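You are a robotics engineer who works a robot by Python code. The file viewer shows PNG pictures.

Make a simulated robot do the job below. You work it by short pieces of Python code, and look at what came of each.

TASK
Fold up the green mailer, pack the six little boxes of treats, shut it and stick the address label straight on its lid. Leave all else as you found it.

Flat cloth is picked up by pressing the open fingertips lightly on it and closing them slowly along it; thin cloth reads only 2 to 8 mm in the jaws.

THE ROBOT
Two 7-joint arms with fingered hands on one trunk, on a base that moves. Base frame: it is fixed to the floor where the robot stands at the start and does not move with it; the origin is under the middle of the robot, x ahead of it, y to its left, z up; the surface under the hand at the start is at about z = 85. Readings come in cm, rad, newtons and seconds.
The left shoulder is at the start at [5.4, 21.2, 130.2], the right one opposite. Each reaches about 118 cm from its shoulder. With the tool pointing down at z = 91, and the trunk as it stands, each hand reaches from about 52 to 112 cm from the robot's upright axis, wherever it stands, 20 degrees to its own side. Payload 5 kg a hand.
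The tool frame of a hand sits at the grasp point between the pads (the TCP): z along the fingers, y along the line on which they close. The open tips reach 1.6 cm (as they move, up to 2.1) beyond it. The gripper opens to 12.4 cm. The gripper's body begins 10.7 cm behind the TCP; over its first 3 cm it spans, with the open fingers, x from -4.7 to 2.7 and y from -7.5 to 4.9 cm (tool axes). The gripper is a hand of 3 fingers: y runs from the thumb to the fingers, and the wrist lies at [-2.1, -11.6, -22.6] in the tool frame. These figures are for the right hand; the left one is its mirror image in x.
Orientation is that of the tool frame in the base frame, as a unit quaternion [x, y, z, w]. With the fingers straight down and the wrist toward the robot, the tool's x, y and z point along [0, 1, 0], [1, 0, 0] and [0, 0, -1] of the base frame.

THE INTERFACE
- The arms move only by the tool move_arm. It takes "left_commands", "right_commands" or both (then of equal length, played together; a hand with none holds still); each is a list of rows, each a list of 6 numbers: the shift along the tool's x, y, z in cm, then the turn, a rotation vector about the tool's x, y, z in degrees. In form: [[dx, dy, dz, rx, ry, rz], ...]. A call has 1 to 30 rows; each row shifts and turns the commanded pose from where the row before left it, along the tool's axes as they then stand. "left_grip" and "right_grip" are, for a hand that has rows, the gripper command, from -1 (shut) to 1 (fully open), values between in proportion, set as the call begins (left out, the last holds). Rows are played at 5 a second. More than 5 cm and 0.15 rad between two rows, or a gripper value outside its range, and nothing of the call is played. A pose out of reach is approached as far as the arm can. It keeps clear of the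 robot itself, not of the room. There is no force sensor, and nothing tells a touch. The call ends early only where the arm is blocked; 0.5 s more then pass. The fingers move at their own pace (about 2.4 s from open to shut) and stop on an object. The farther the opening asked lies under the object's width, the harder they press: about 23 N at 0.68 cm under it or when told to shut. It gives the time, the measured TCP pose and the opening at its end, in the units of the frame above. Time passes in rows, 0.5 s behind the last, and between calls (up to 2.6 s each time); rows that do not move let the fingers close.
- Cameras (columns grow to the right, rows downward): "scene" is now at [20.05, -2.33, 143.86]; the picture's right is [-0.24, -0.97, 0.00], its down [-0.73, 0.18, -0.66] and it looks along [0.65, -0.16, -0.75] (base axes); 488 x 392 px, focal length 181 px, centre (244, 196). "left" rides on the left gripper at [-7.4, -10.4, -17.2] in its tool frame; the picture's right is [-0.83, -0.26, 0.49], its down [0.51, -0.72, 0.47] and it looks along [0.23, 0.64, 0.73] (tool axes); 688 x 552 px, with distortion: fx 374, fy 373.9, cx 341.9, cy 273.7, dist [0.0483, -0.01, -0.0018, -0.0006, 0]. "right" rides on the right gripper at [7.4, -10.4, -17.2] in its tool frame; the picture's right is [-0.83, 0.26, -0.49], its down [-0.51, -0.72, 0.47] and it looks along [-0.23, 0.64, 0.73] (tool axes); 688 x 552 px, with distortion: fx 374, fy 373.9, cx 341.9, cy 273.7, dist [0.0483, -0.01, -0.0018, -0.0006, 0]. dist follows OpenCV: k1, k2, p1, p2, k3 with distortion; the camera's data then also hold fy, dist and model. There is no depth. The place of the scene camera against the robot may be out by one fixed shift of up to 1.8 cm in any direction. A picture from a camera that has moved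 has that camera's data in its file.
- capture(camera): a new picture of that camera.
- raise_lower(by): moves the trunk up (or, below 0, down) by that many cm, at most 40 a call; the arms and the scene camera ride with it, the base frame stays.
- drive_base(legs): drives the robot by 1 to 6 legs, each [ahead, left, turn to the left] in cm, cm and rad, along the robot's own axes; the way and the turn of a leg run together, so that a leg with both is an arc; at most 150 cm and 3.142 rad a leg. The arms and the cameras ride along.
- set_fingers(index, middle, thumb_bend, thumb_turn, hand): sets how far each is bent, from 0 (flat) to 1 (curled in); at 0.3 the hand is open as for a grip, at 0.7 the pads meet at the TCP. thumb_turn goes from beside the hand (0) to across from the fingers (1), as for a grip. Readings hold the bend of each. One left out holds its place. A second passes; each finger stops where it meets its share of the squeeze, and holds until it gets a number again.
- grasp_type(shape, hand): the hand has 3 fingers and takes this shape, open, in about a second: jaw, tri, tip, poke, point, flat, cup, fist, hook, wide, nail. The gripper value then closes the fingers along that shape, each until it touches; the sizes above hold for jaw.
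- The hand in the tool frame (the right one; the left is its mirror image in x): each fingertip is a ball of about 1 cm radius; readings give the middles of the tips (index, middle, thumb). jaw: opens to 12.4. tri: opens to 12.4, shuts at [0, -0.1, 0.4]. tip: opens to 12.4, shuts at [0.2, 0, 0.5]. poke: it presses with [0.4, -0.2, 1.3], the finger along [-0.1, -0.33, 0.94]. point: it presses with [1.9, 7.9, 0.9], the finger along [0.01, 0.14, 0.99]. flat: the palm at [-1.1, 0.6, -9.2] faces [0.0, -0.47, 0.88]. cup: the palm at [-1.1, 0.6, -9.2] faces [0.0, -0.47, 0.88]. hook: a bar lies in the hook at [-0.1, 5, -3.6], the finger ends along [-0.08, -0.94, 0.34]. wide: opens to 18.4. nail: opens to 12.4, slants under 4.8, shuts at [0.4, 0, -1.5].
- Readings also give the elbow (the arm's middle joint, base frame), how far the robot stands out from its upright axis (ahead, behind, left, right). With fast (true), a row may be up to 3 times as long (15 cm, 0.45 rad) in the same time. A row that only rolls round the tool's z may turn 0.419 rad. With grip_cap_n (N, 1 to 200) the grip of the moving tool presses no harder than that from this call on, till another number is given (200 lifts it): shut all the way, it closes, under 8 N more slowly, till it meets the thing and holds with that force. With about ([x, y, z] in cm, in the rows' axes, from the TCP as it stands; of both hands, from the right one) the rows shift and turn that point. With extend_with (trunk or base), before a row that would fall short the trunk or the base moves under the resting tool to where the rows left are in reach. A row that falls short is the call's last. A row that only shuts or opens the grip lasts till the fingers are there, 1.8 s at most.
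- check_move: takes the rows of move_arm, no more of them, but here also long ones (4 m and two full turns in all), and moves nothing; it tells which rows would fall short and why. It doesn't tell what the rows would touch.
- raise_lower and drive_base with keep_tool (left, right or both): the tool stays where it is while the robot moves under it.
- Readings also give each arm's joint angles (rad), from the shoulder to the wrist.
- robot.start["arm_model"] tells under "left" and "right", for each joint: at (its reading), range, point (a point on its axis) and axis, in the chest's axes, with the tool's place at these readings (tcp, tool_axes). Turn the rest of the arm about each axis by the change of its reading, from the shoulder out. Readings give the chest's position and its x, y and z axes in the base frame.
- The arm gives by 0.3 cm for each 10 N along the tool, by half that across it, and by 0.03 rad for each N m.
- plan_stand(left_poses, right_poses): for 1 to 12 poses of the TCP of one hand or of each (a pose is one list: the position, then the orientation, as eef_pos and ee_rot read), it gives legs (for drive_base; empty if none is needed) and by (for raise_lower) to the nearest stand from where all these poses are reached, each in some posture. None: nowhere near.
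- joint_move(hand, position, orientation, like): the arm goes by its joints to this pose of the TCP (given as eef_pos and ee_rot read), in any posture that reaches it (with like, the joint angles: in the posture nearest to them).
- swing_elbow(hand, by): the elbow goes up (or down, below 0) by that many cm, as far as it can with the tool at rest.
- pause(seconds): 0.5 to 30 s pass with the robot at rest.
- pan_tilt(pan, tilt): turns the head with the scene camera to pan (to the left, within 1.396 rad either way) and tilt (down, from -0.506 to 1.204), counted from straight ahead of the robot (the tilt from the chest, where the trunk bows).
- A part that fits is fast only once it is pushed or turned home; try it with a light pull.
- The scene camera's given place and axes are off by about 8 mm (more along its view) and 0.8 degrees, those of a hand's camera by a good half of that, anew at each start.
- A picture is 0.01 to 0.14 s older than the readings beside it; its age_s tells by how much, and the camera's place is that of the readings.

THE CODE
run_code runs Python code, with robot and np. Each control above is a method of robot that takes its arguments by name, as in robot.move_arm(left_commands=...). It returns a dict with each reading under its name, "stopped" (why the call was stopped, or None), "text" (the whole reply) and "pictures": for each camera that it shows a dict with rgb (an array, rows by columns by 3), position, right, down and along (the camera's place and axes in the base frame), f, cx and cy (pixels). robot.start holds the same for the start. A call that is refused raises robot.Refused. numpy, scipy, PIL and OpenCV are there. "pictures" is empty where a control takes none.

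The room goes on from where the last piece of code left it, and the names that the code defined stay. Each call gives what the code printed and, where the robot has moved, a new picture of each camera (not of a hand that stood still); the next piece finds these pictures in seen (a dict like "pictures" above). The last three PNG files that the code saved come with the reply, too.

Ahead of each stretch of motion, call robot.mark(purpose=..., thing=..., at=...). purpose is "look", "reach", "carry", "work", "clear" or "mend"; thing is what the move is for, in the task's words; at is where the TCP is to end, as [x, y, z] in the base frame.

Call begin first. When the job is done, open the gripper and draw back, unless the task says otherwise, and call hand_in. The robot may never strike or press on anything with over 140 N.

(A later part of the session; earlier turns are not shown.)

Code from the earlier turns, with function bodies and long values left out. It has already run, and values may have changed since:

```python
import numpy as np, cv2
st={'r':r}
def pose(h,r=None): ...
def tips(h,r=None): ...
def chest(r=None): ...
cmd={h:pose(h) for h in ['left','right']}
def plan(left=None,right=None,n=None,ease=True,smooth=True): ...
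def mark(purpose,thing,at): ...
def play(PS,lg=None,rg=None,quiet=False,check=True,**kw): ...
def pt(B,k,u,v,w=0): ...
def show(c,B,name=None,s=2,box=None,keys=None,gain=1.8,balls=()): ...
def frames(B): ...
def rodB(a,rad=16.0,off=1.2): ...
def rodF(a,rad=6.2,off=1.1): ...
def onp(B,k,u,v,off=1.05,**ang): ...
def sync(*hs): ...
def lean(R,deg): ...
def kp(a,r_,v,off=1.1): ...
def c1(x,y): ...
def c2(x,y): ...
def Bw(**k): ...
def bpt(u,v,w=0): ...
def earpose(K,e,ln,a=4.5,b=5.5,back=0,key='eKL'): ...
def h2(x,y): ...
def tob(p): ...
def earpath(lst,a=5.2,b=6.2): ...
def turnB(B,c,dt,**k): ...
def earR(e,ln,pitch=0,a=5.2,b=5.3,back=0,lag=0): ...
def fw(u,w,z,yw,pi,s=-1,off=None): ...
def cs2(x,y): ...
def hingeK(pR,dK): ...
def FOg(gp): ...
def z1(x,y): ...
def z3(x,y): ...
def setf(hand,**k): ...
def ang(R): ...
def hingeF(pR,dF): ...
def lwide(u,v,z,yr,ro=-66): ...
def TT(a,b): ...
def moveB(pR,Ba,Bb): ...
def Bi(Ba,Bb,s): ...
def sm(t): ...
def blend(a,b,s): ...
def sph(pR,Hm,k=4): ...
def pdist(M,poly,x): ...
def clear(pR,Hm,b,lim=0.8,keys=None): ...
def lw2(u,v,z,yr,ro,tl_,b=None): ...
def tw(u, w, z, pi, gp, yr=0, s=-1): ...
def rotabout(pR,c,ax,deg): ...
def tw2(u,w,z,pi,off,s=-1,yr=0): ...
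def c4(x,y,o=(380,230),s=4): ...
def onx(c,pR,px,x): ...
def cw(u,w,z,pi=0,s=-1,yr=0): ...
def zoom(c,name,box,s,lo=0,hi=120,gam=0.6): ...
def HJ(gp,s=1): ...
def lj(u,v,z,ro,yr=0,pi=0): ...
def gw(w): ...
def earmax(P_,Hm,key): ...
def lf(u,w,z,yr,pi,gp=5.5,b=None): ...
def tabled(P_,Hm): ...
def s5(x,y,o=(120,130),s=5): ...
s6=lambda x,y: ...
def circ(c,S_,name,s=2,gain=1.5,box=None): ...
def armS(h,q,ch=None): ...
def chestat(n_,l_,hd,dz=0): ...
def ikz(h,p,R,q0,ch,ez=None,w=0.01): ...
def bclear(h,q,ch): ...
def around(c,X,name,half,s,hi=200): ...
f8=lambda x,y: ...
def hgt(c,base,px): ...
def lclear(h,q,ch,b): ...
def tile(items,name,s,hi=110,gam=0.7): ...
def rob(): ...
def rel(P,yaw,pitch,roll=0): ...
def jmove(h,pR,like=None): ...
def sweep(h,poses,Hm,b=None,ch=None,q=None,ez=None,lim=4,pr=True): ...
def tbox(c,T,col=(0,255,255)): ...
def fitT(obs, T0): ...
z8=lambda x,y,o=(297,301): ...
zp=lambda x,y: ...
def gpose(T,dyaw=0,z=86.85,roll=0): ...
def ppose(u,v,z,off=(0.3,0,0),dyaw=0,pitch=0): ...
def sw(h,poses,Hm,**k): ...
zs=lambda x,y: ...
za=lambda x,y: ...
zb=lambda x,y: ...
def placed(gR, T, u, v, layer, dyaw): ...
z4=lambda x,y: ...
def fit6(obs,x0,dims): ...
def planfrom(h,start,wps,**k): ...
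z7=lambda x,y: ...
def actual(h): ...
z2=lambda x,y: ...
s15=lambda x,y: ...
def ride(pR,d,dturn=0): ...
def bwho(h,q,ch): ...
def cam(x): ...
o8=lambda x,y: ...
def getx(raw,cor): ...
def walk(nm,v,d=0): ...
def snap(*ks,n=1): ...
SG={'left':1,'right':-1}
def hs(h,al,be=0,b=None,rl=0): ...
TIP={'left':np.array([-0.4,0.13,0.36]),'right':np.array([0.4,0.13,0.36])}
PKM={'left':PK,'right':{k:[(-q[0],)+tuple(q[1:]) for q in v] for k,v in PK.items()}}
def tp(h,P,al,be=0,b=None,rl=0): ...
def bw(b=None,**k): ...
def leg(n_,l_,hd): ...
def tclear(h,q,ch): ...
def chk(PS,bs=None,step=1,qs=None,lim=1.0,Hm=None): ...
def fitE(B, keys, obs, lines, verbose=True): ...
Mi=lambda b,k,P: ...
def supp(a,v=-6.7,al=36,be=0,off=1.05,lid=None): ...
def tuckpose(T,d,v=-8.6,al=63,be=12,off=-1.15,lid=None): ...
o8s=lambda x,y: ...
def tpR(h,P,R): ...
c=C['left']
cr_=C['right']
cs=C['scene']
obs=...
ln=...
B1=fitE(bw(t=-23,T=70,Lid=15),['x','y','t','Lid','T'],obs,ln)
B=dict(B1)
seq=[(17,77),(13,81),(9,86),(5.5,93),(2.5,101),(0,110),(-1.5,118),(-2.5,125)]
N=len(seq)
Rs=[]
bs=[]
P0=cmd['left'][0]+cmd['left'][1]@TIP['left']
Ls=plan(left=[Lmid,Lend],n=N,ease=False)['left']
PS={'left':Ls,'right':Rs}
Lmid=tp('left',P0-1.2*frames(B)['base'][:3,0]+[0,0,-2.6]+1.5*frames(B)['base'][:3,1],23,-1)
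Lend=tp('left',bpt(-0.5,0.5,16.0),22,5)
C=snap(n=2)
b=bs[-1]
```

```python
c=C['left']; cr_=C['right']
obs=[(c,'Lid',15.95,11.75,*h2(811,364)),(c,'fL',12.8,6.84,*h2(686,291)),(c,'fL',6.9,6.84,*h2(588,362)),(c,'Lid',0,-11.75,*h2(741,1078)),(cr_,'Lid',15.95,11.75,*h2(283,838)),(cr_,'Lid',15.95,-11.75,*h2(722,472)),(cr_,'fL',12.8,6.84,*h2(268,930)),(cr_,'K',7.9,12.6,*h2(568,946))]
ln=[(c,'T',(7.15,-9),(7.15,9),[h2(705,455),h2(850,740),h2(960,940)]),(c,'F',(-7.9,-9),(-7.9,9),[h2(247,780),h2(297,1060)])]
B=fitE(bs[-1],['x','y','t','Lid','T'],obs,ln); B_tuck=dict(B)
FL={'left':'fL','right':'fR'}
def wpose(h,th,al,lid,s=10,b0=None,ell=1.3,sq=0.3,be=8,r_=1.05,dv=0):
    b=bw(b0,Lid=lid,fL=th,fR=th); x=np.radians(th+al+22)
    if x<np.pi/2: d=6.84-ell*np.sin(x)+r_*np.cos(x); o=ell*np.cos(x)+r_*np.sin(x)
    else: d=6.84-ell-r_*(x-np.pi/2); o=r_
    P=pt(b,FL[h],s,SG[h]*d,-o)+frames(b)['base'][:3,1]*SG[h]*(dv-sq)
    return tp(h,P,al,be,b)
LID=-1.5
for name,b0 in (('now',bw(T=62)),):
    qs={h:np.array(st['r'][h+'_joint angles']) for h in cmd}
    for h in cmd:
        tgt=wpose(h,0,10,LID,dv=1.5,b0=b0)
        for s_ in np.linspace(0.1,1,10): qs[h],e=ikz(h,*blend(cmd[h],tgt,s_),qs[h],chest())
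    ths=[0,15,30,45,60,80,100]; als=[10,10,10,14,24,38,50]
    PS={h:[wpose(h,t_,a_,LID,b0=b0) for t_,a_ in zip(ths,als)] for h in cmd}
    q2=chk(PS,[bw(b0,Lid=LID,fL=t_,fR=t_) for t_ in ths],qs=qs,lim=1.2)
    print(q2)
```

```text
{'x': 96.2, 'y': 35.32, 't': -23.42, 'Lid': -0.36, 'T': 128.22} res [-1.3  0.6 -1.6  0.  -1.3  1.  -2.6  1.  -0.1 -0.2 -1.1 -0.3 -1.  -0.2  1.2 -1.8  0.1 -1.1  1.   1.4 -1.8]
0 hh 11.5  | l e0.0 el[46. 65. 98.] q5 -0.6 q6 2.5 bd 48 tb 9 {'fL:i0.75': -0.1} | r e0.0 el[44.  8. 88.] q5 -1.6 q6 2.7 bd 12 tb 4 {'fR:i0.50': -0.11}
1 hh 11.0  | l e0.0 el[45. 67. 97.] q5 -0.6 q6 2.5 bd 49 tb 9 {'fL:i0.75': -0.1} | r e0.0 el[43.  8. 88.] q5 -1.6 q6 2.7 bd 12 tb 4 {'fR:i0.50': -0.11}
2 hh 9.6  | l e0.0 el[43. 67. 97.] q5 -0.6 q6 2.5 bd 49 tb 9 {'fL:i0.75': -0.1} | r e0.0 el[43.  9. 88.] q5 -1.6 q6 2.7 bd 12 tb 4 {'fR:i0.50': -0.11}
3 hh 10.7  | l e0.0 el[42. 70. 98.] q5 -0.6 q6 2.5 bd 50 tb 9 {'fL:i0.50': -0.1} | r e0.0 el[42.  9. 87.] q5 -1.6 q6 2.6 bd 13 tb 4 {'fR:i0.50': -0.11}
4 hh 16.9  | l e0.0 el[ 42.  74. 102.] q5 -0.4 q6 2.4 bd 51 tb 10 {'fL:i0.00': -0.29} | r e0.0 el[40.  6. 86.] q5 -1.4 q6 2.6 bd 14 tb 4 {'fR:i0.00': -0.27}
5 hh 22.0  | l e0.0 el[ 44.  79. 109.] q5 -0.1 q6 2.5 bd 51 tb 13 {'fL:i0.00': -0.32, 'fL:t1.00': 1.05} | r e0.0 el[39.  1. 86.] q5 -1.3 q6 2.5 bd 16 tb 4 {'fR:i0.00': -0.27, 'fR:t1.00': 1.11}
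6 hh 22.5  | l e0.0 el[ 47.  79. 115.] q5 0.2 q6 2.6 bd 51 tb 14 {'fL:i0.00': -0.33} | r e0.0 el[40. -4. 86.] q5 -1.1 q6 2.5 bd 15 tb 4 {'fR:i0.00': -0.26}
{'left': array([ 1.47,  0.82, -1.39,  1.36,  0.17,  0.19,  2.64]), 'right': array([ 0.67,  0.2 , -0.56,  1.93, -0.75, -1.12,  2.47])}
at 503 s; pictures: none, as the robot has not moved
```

```python
u_=frames(B)['base'][:3,0]; v_=frames(B)['base'][:3,1]
LID=-0.5; b0=bw(T=63,Lid=LID)
W0={h:wpose(h,0,10,LID,dv=1.3,b0=b0) for h in cmd}
rel_=[tp('right',pt(bw(T=T),'T',5.2,-8.0,-1.0),a,be) for T,a,be in ((108,67,19),(88,65,18),(68,62,16),(50,58,14))]
wr=[tp('right',pt(b0,'Lid',20.5,-15,2.8),44,12),tp('right',pt(b0,'Lid',15,-20.8,1.2),24,9),W0['right']]
Rs=rel_+planfrom('right',rel_[-1],wr,ease=False)
wl=[tp('left',pt(b0,'Lid',9,10,7),19,6),tp('left',pt(b0,'Lid',9.8,20,3),13,8),W0['left']]
Ls=planfrom('left',cmd['left'],wl,n=len(Rs))
PS={'left':Ls,'right':Rs}; print(len(Ls),len(Rs))
qs=chk(PS,[bw(T=T) for T in (108,88,68,63)]+[b0]*(len(Rs)-4),lim=1.5)
```

```text
11 11
0 hh 11.0  | l e0.0 el[35. 68. 93.] q5 -0.6 q6 2.5 bd 39 tb 5 {} | r e0.0 el[45. -4. 88.] q5 -1.2 q6 2.0 bd 15 tb 7 {'T:i0.00': -0.14, 'T:m1.00': 0.57}
1 hh 13.0  | l e0.0 el[36. 69. 93.] q5 -0.6 q6 2.5 bd 41 tb 6 {} | r e0.0 el[45. -3. 89.] q5 -1.2 q6 2.1 bd 16 tb 7 {'T:i0.00': -0.13, 'T:m1.00': 0.45}
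2 hh 15.1  | l e0.0 el[36. 70. 94.] q5 -0.6 q6 2.5 bd 43 tb 6 {} | r e0.0 el[46. -2. 89.] q5 -1.2 q6 2.1 bd 17 tb 7 {'T:i0.00': -0.13, 'T:m1.00': 0.39, 'T:t1.00': 1.06}
3 hh 16.9  | l e0.0 el[37. 70. 95.] q5 -0.5 q6 2.5 bd 45 tb 7 {} | r e0.0 el[47. -0. 89.] q5 -1.2 q6 2.1 bd 17 tb 6 {'T:i0.00': 1.01, 'T:m1.00': 0.31, 'T:t1.00': 1.0}
4 hh 21.2  | l e0.0 el[38. 71. 96.] q5 -0.5 q6 2.5 bd 47 tb 7 {} | r e0.0 el[45. -0. 88.] q5 -1.3 q6 2.2 bd 15 tb 7 {}
5 hh 24.8  | l e0.0 el[39. 71. 97.] q5 -0.5 q6 2.5 bd 50 tb 8 {} | r e0.0 el[44.  0. 88.] q5 -1.3 q6 2.2 bd 13 tb 8 {}
6 hh 25.9  | l e0.0 el[40. 72. 98.] q5 -0.5 q6 2.5 bd 52 tb 9 {} | r e0.0 el[43.  1. 87.] q5 -1.4 q6 2.3 bd 10 tb 8 {}
7 hh 25.6  | l e0.0 el[42. 71. 98.] q5 -0.5 q6 2.5 bd 53 tb 9 {} | r e0.0 el[42.  1. 87.] q5 -1.4 q6 2.3 bd 8 tb 8 {}
8 hh 22.7  | l e0.0 el[43. 70. 99.] q5 -0.5 q6 2.5 bd 53 tb 9 {} | r e0.0 el[41.  2. 86.] q5 -1.5 q6 2.4 bd 8 tb 7 {}
9 hh 18.2  | l e0.0 el[45. 68. 98.] q5 -0.5 q6 2.5 bd 51 tb 9 {'fL:i0.00': 0.54} | r e0.0 el[42.  4. 87.] q5 -1.5 q6 2.5 bd 9 tb 5 {'fR:i0.00': 0.92}
10 hh 13.9  | l e0.0 el[46. 66. 98.] q5 -0.5 q6 2.5 bd 50 tb 9 {'fL:i0.25': 0.89, 'fL:t1.00': 1.28} | r e0.0 el[44.  7. 88.] q5 -1.6 q6 2.7 bd 10 tb 4 {'fR:i0.25': 0.88, 'fR:t1.00': 1.34}
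at 503 s; pictures: none, as the robot has not moved
```

```python
wl[1]=tp('left',pt(b0,'Lid',9.8,20.8,3),13,8); wr[1]=tp('right',pt(b0,'Lid',15,-21.3,1.2),24,9)
Rs=rel_+planfrom('right',rel_[-1],wr,ease=False); Ls=planfrom('left',cmd['left'],wl,n=len(Rs)); PS={'left':Ls,'right':Rs}
assert len(Ls)==len(Rs)
mark('reach','side flaps of the green mailer lid',W0['left'][0])
play(PS)
C=snap(n=2); b=b0; show(C['right'],b,'r.png',2,gain=2.0); show(C['left'],b,'l.png',2,gain=2.0); show(C['scene'],b,'s.png',8,box=(170,150,300,270),gain=2)
```

```text
rows 11
left p [112.7   50.11 102.48] dev [-0.26  0.58 -0.18] rot [-0.03 -0.21  0.58] gap 0.0 poke elbow [45.64 66.09 97.9 ] 
   tips [[113.17, 50.0, 102.8], [107.49, 52.85, 101.95], [108.45, 52.43, 103.92]] tool [[-0.38, 0.14, 0.41], [1.27, -0.47, -5.75], [-0.82, -0.43, -4.97]] 
   q [1.023, 0.475, -0.602, 1.424, -0.227, -0.55, 2.475]
right p [ 97.25  13.29 102.66] dev [ 0.04 -0.06  0.07] rot [ 0.1  -0.13 -0.24] gap 0.01 poke elbow [47.32  1.52 89.51] 
   tips [[97.68, 13.14, 103.04], [91.69, 15.07, 102.06], [92.6, 14.84, 104.15]] tool [[0.43, 0.02, 0.4], [-1.33, -0.36, -5.71], [0.85, -0.49, -5.03]] 
   q [0.846, 0.086, -0.613, 1.642, -1.11, -1.7, 2.721]
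at 506 s; pictures: scene, right, left, r.png, l.png, s.png
```

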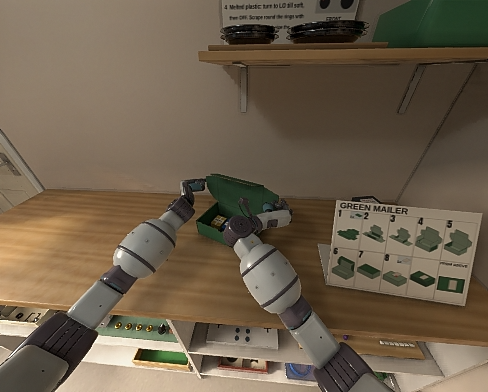

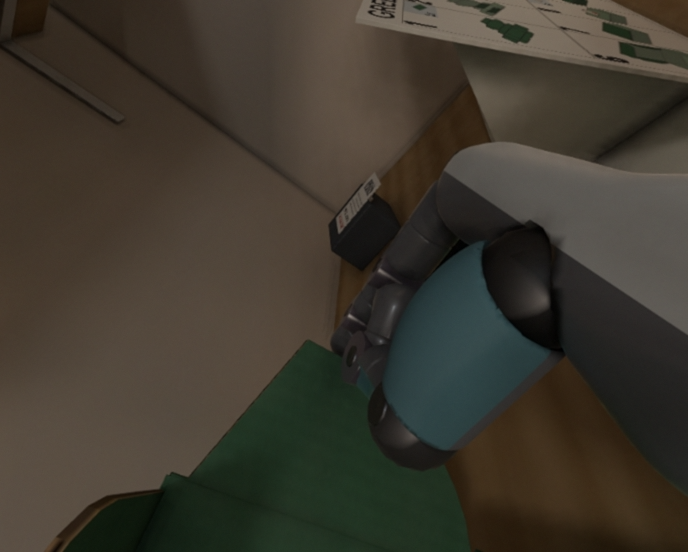

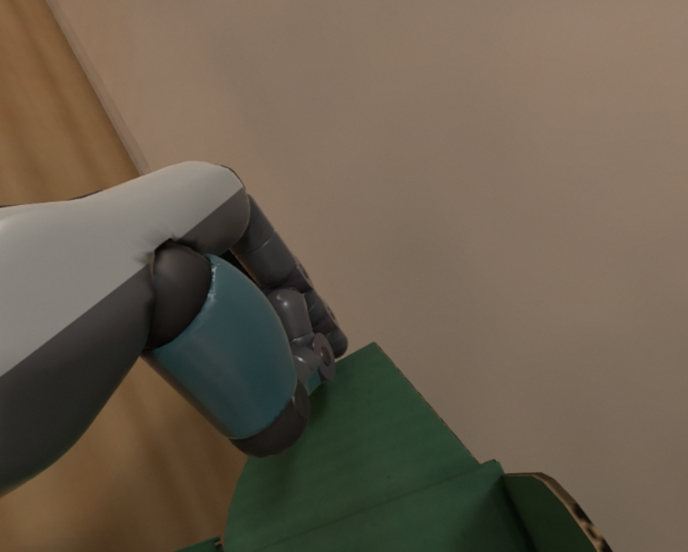

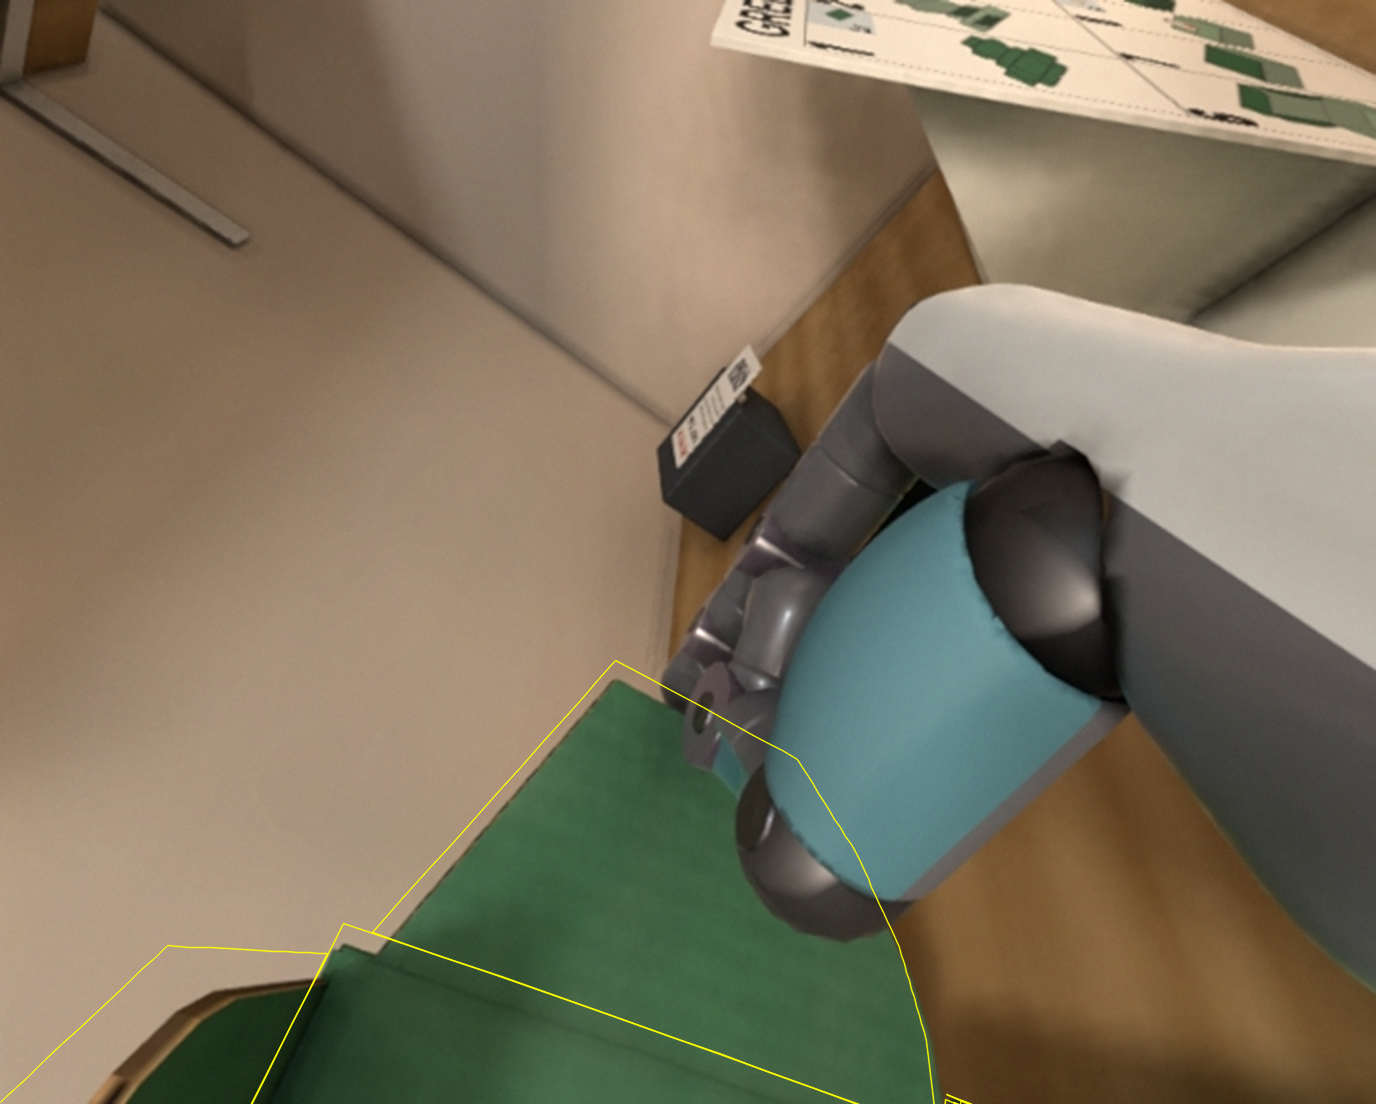

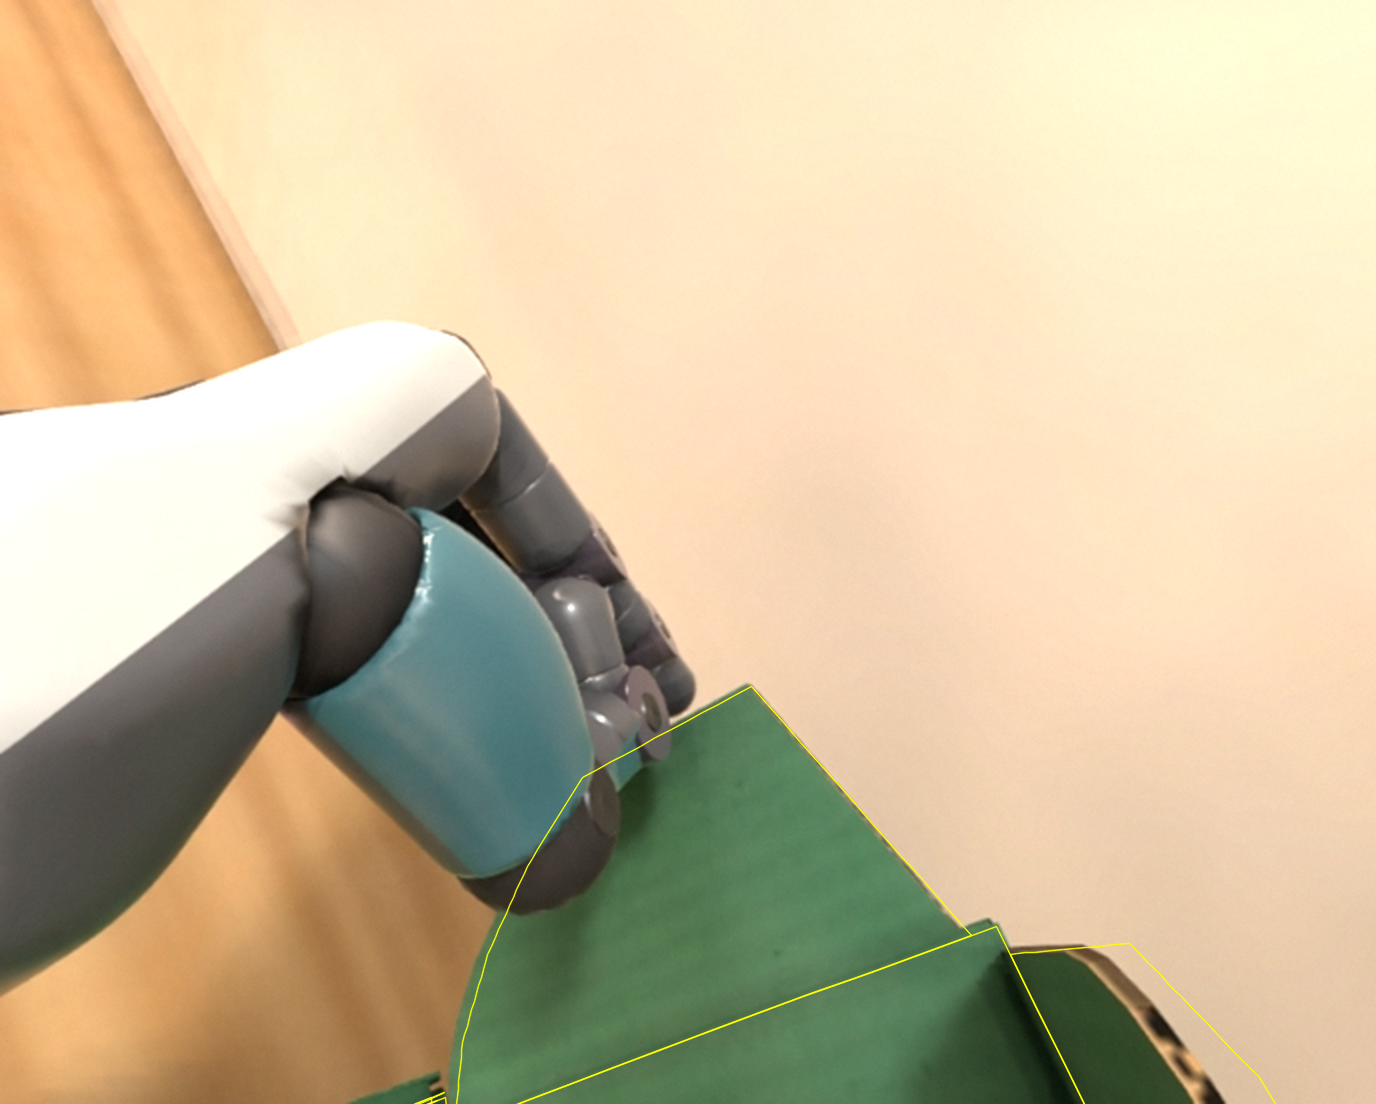

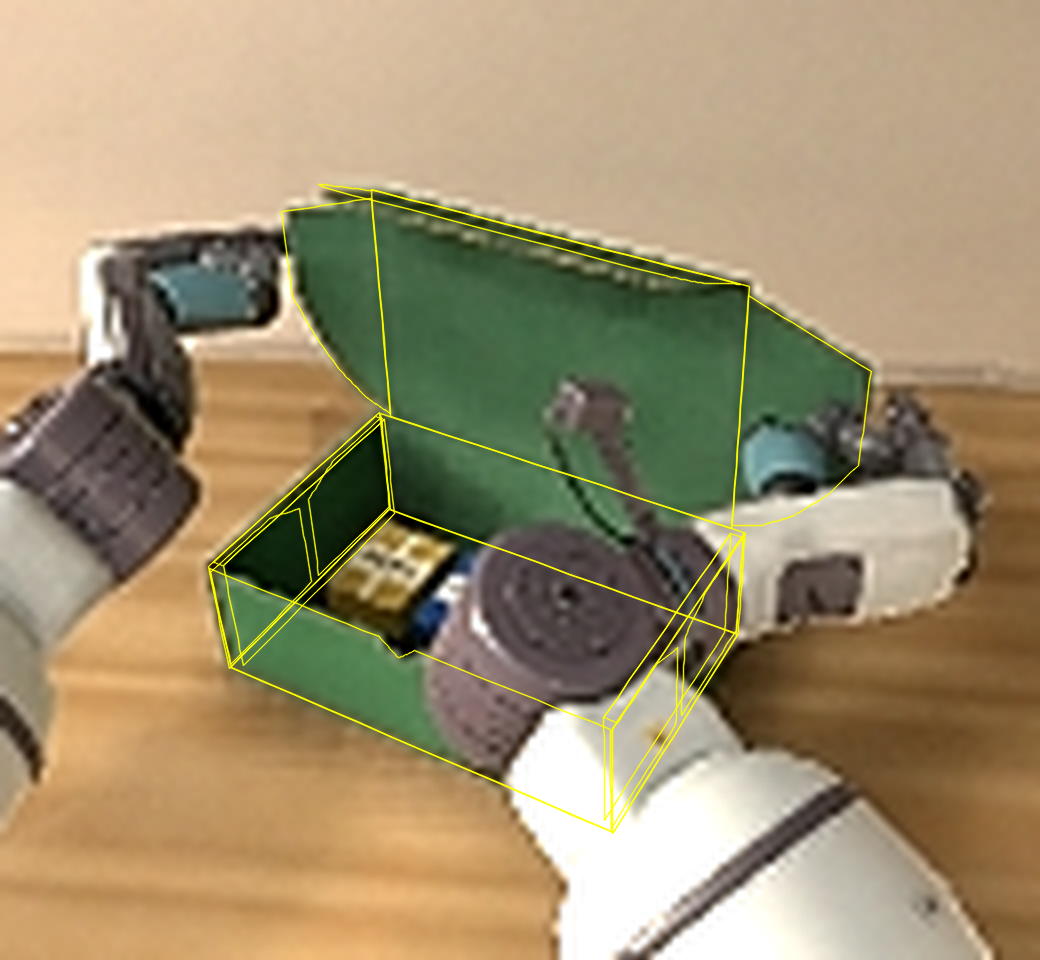

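```python
c=C['left']; cr_=C['right']
oL=[(c,'Lid',15.95,11.75,*h2(990,918)),(c,'fL',12.8,6.84,*h2(749,684)),(c,'fL',15.3,0,*h2(962,927)),(c,'K',7.9,12.6,*h2(437,1074))]
oR=[(cr_,'Lid',15.95,-11.75,*h2(343,944)),(cr_,'fR',12.8,-6.84,*h2(616,679)),(cr_,'fR',15.3,0,*h2(380,955))]
ln=[(c,'T',(7.15,-9),(7.15,9),[h2(1160,1020),h2(1205,1090)]),(cr_,'T',(7.15,-9),(7.15,9),[h2(150,1045),h2(105,1095)])]
Bj=fitE(bw(T=70),['x','y','t','Lid','T'],oL+oR,ln)
BL_=fitE(bw(T=70),['x','y','z'],oL,[]); BR_=fitE(bw(T=70),['x','y','z'],oR,[])
for b in (B,Bj,BL_,BR_): print('L',Mi(b,'fL',tips('left')[0]),'R',Mi(b,'fR',tips('right')[0]))
print('cmd',Mi(B,'fL',cmd['left'][0]+cmd['left'][1]@TIP['left']),Mi(B,'fR',cmd['right'][0]+cmd['right'][1]@TIP['right']))
CD=C['right']; zoom(CD,'r.png',(310,155,420,285),9,hi=150)
```

```text
{'x': 95.88, 'y': 35.98, 't': -25.02, 'Lid': -0.76, 'T': 68.88} res [ 1.7 -2.3 -0.2 -2.9  0.7 -1.4  0.7  4.8 -2.  -0.6  8.6 -7.8 -2.4 -0.2  2.8  4.4 -5.4 -1. ]
{'x': 96.33, 'y': 35.48, 'z': 85.07} res [ 0.3 -0.7 -1.8 -1.2 -0.5  0.1  3.2  5.1]
{'x': 96.63, 'y': 35.46, 'z': 84.85} res [ 0.6 -0.2  0.7  0.5 -1.2 -0.2]
L [ 9.78  8.47 -1.27] R [10.03 -8.01 -1.7 ]
L [ 9.79  8.27 -1.2 ] R [10.08 -8.19 -2.75]
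L [ 9.91  8.27 -1.2 ] R [10.16 -8.21 -1.64]
L [10.13  8.17 -0.92] R [10.37 -8.32 -1.35]
cmd [10.    8.04 -1.68] [10.   -8.04 -1.68]
at 506 s; pictures: r.png
```

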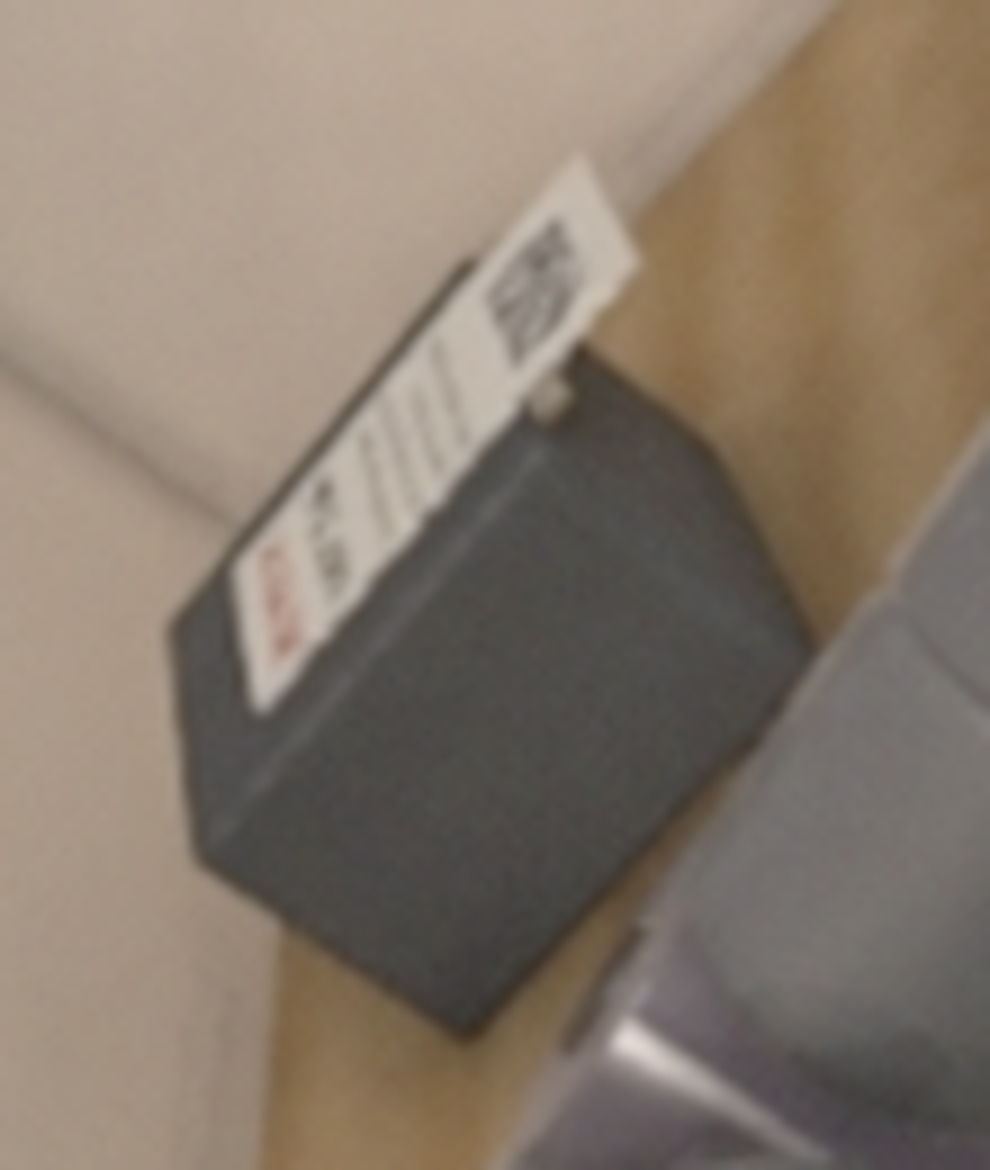

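```python
OFF={'left':0.45*u_-0.25*v_+[0,0,0.1],'right':0.33*u_+0.28*v_+[0,0,-0.2]}
def wp(h,*a,**k):
    p,R=wpose(h,*a,**k); return (p+OFF[h],R)
b0=bw(T=70,Lid=LID)
seq=[(0,10,0.5,0.0),(3,10,0,0.1),(8,10,0,0.25),(15,10,0,0.35),(23,10,0,0.35),(31,10,0,0.35),(39,11,0,0.35),(47,14,0,0.35)]
PS={h:[wp(h,t_,a_,LID,b0=b0,dv=dv,sq=sq) for t_,a_,dv,sq in seq] for h in cmd}
mark('work','side flaps of the green mailer lid',PS['left'][-1][0])
play(PS)
C=snap(n=2); b=bw(b0,fL=47,fR=47); show(C['right'],b,'r.png',2,gain=2.0); show(C['left'],b,'l.png',2,gain=2.0); show(C['scene'],b,'s.png',8,box=(170,150,300,270),gain=2)
```

```text
rows 8
left p [107.02  48.35 102.82] dev [-0.23  0.55 -0.07] rot [-0.05 -0.13  0.69] gap 0.0 poke elbow [41.53 69.88 97.23] 
   tips [[107.29, 48.21, 103.23], [102.01, 51.44, 102.29], [102.93, 50.95, 104.26]] tool [[-0.45, 0.02, 0.25], [1.27, -0.47, -5.75], [-0.82, -0.43, -4.97]] 
   q [0.949, 0.567, -0.621, 1.602, -0.171, -0.579, 2.478]
right p [ 94.53  18.57 102.53] dev [ 0.05 -0.2   0.  ] rot [-0.05 -0.26  0.2 ] gap 0.01 poke elbow [45.46  3.36 88.65] 
   tips [[94.92, 18.6, 103.05], [88.85, 19.92, 101.92], [89.77, 19.77, 104.0]] tool [[0.56, -0.12, 0.32], [-1.33, -0.36, -5.71], [0.85, -0.49, -5.03]] 
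   q [0.82, 0.054, -0.679, 1.689, -1.133, -1.707, 2.702]
at 508 s; pictures: scene, right, left, r.png, l.png, s.png
```

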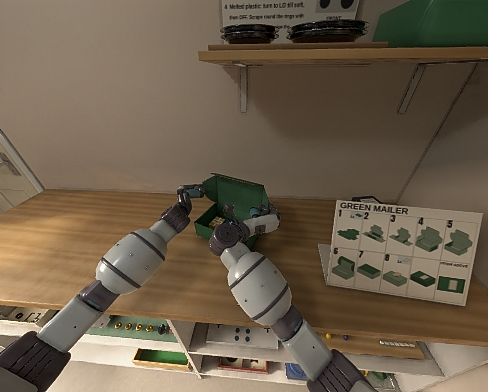

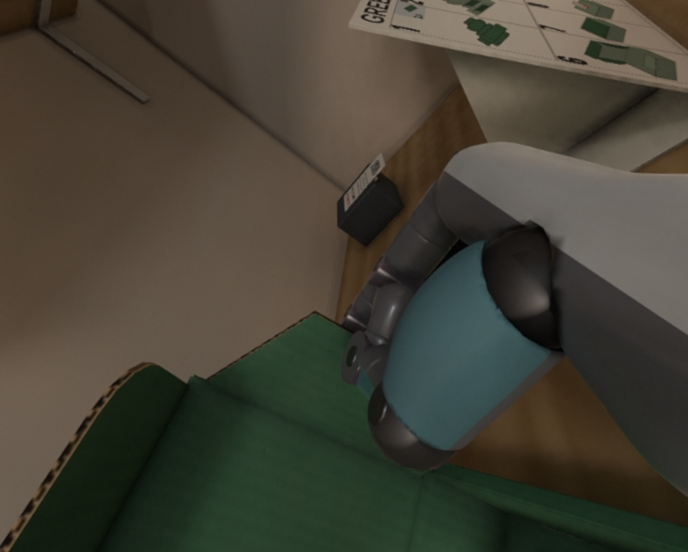

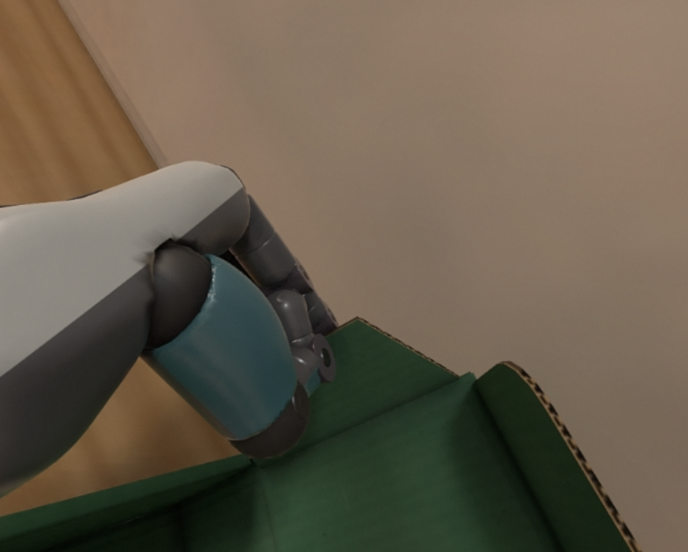

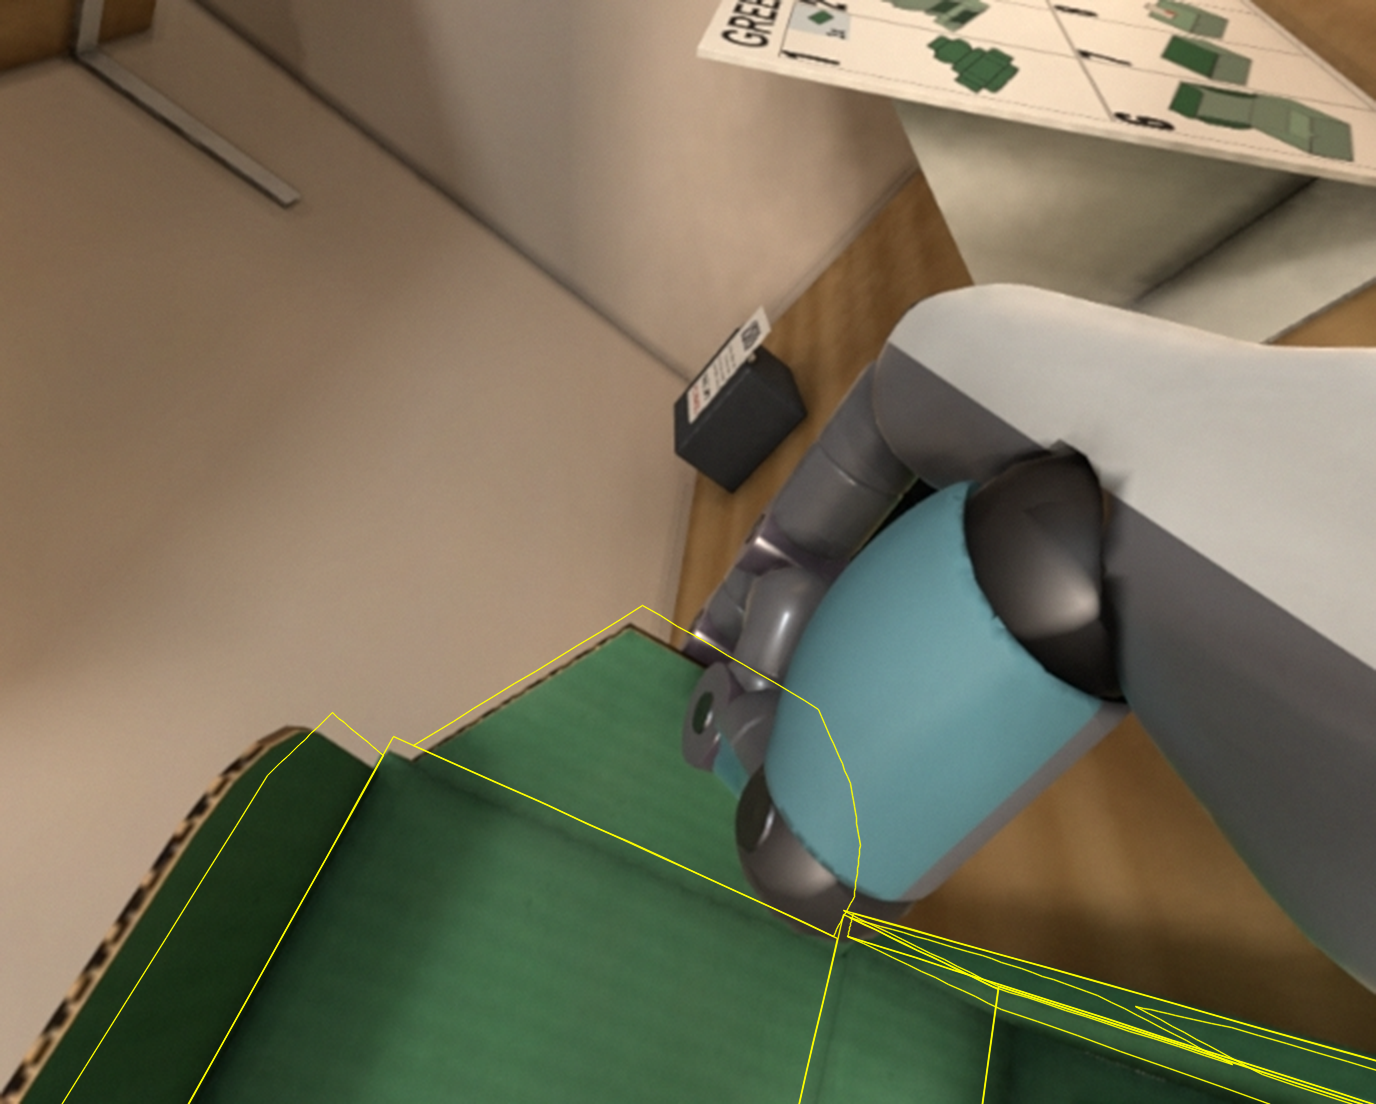

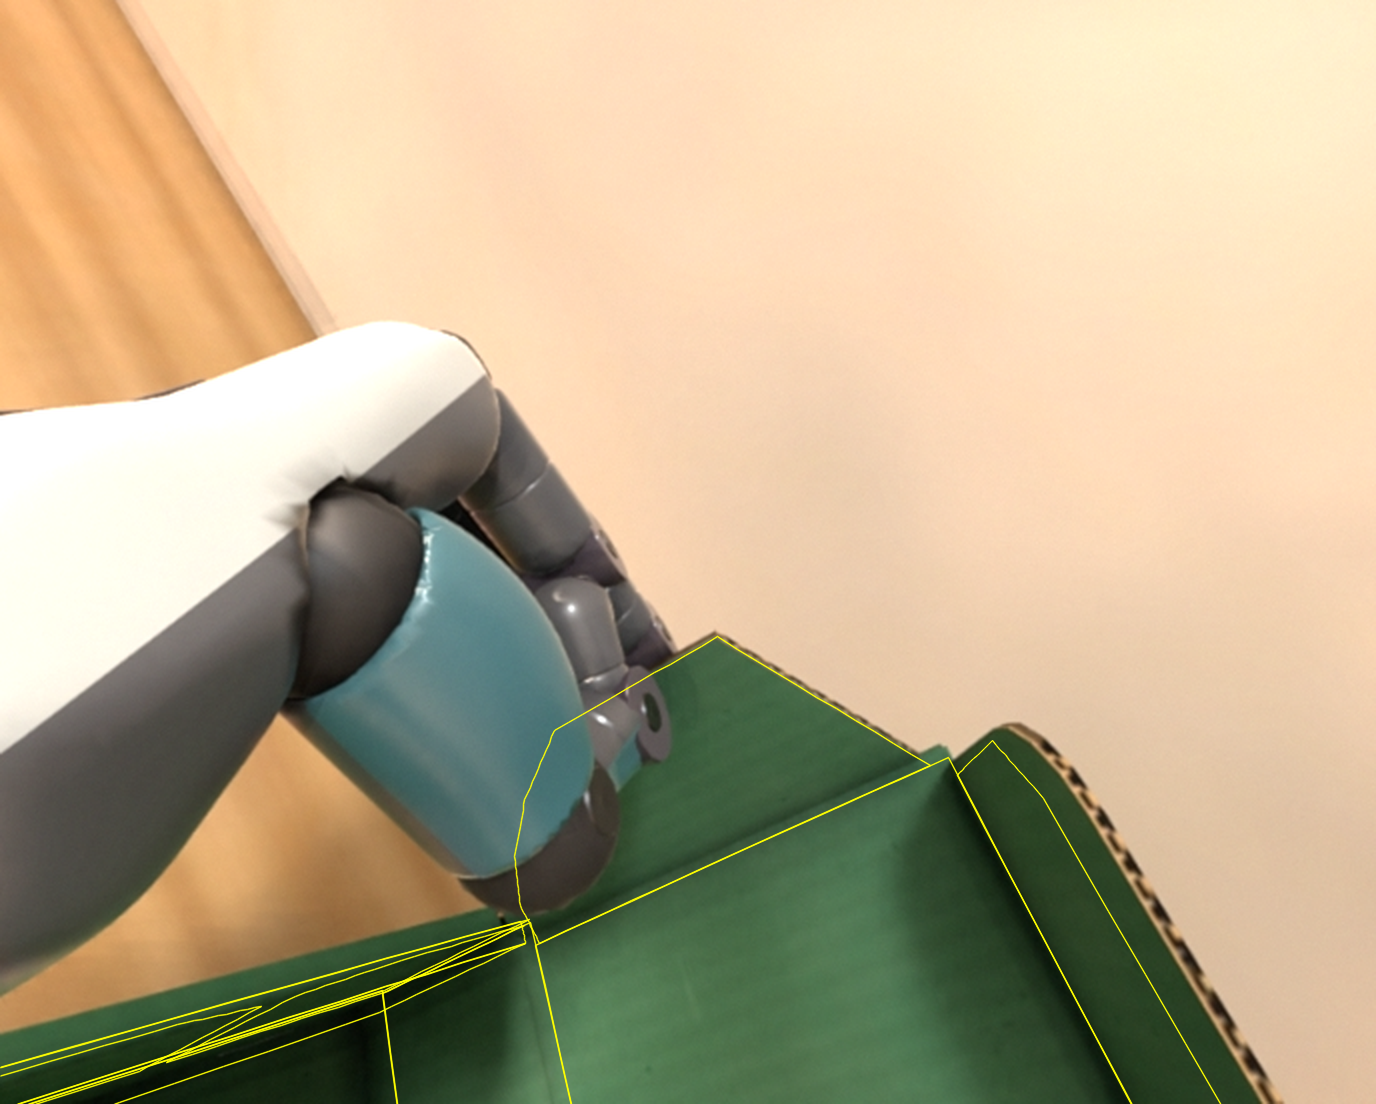

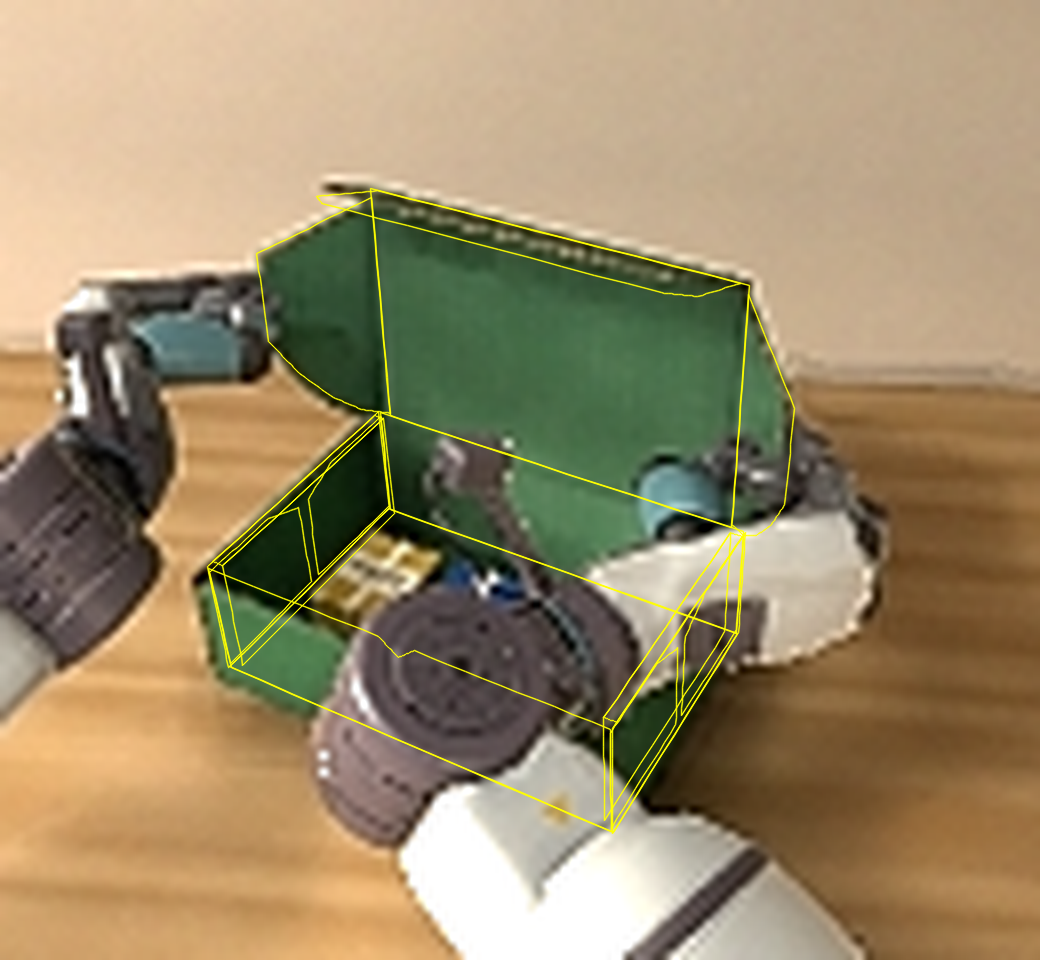

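```python
c=C['left']; cr_=C['right']; cs=C['scene']
def shiftcam(c,d): c=dict(c); c['position']=c['position']+np.array(d); return c
cr2=shiftcam(cr_,-(np.array([BR_['x']-BL_['x'],BR_['y']-BL_['y'],BR_['z']-BL_['z']])))
oL=[(c,'Lid',15.95,11.75,*h2(942,744)),(c,'fL',12.8,6.84,*h2(714,632)),(c,'fL',15.3,0,*h2(918,753)),(c,'K',7.9,12.7,*h2(499,910))]
oR=[(cr2,'Lid',15.95,-11.75,*h2(386,752)),(cr2,'fR',12.8,-6.84,*h2(630,624)),(cr2,'fR',15.3,0,*h2(412,760)),(cr2,'Lid',0,-11.75,*h2(845,953))]
oS=[(cs,'F',-7.9,12.85,*o8s(192,578)),(cs,'F',0,12.85,*o8s(212,682))]
ln=[(c,'T',(7.15,-9),(7.15,9),[h2(1100,820),h2(1250,1060)]),(cr2,'T',(7.15,-9),(7.15,9),[h2(200,810),h2(30,1055)]),(c,'SL',(-8,20.0-12.1),(8,20.0-12.1),[h2(50,1018),h2(400,935)])]
B1=fitE(bw(b0,fL=47,fR=47),['x','y','z','t','Lid','T','fL','fR'],oL+oR+oS,ln)
print('L',Mi(B1,'fL',tips('left')[0]),'R',Mi(B1,'fR',tips('right')[0]+cr2['position']-cr_['position']))
show(cr2,B1,'r.png',1.5,gain=2.0); show(c,B1,'l.png',1.5,gain=2.0)
```

```text
{'x': 95.35, 'y': 35.93, 'z': 85.28, 't': -22.65, 'Lid': -3.49, 'T': 66.84, 'fL': 51.95, 'fR': 49.08} res [ 0.6 -0.1 -0.7  0.   2.   0.1  3.1  0.6 -0.3  1.4  0.6  0.  -1.6  2.4  2.4  2.8 -0.6 -0.2 -0.1 -0.6 -2.1 -1.   0.7  3.1 -7.6 -3.3]
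L [ 9.92  4.73 -1.61] R [ 9.94 -5.24 -1.42]
at 508 s; pictures: r.png, l.png
```

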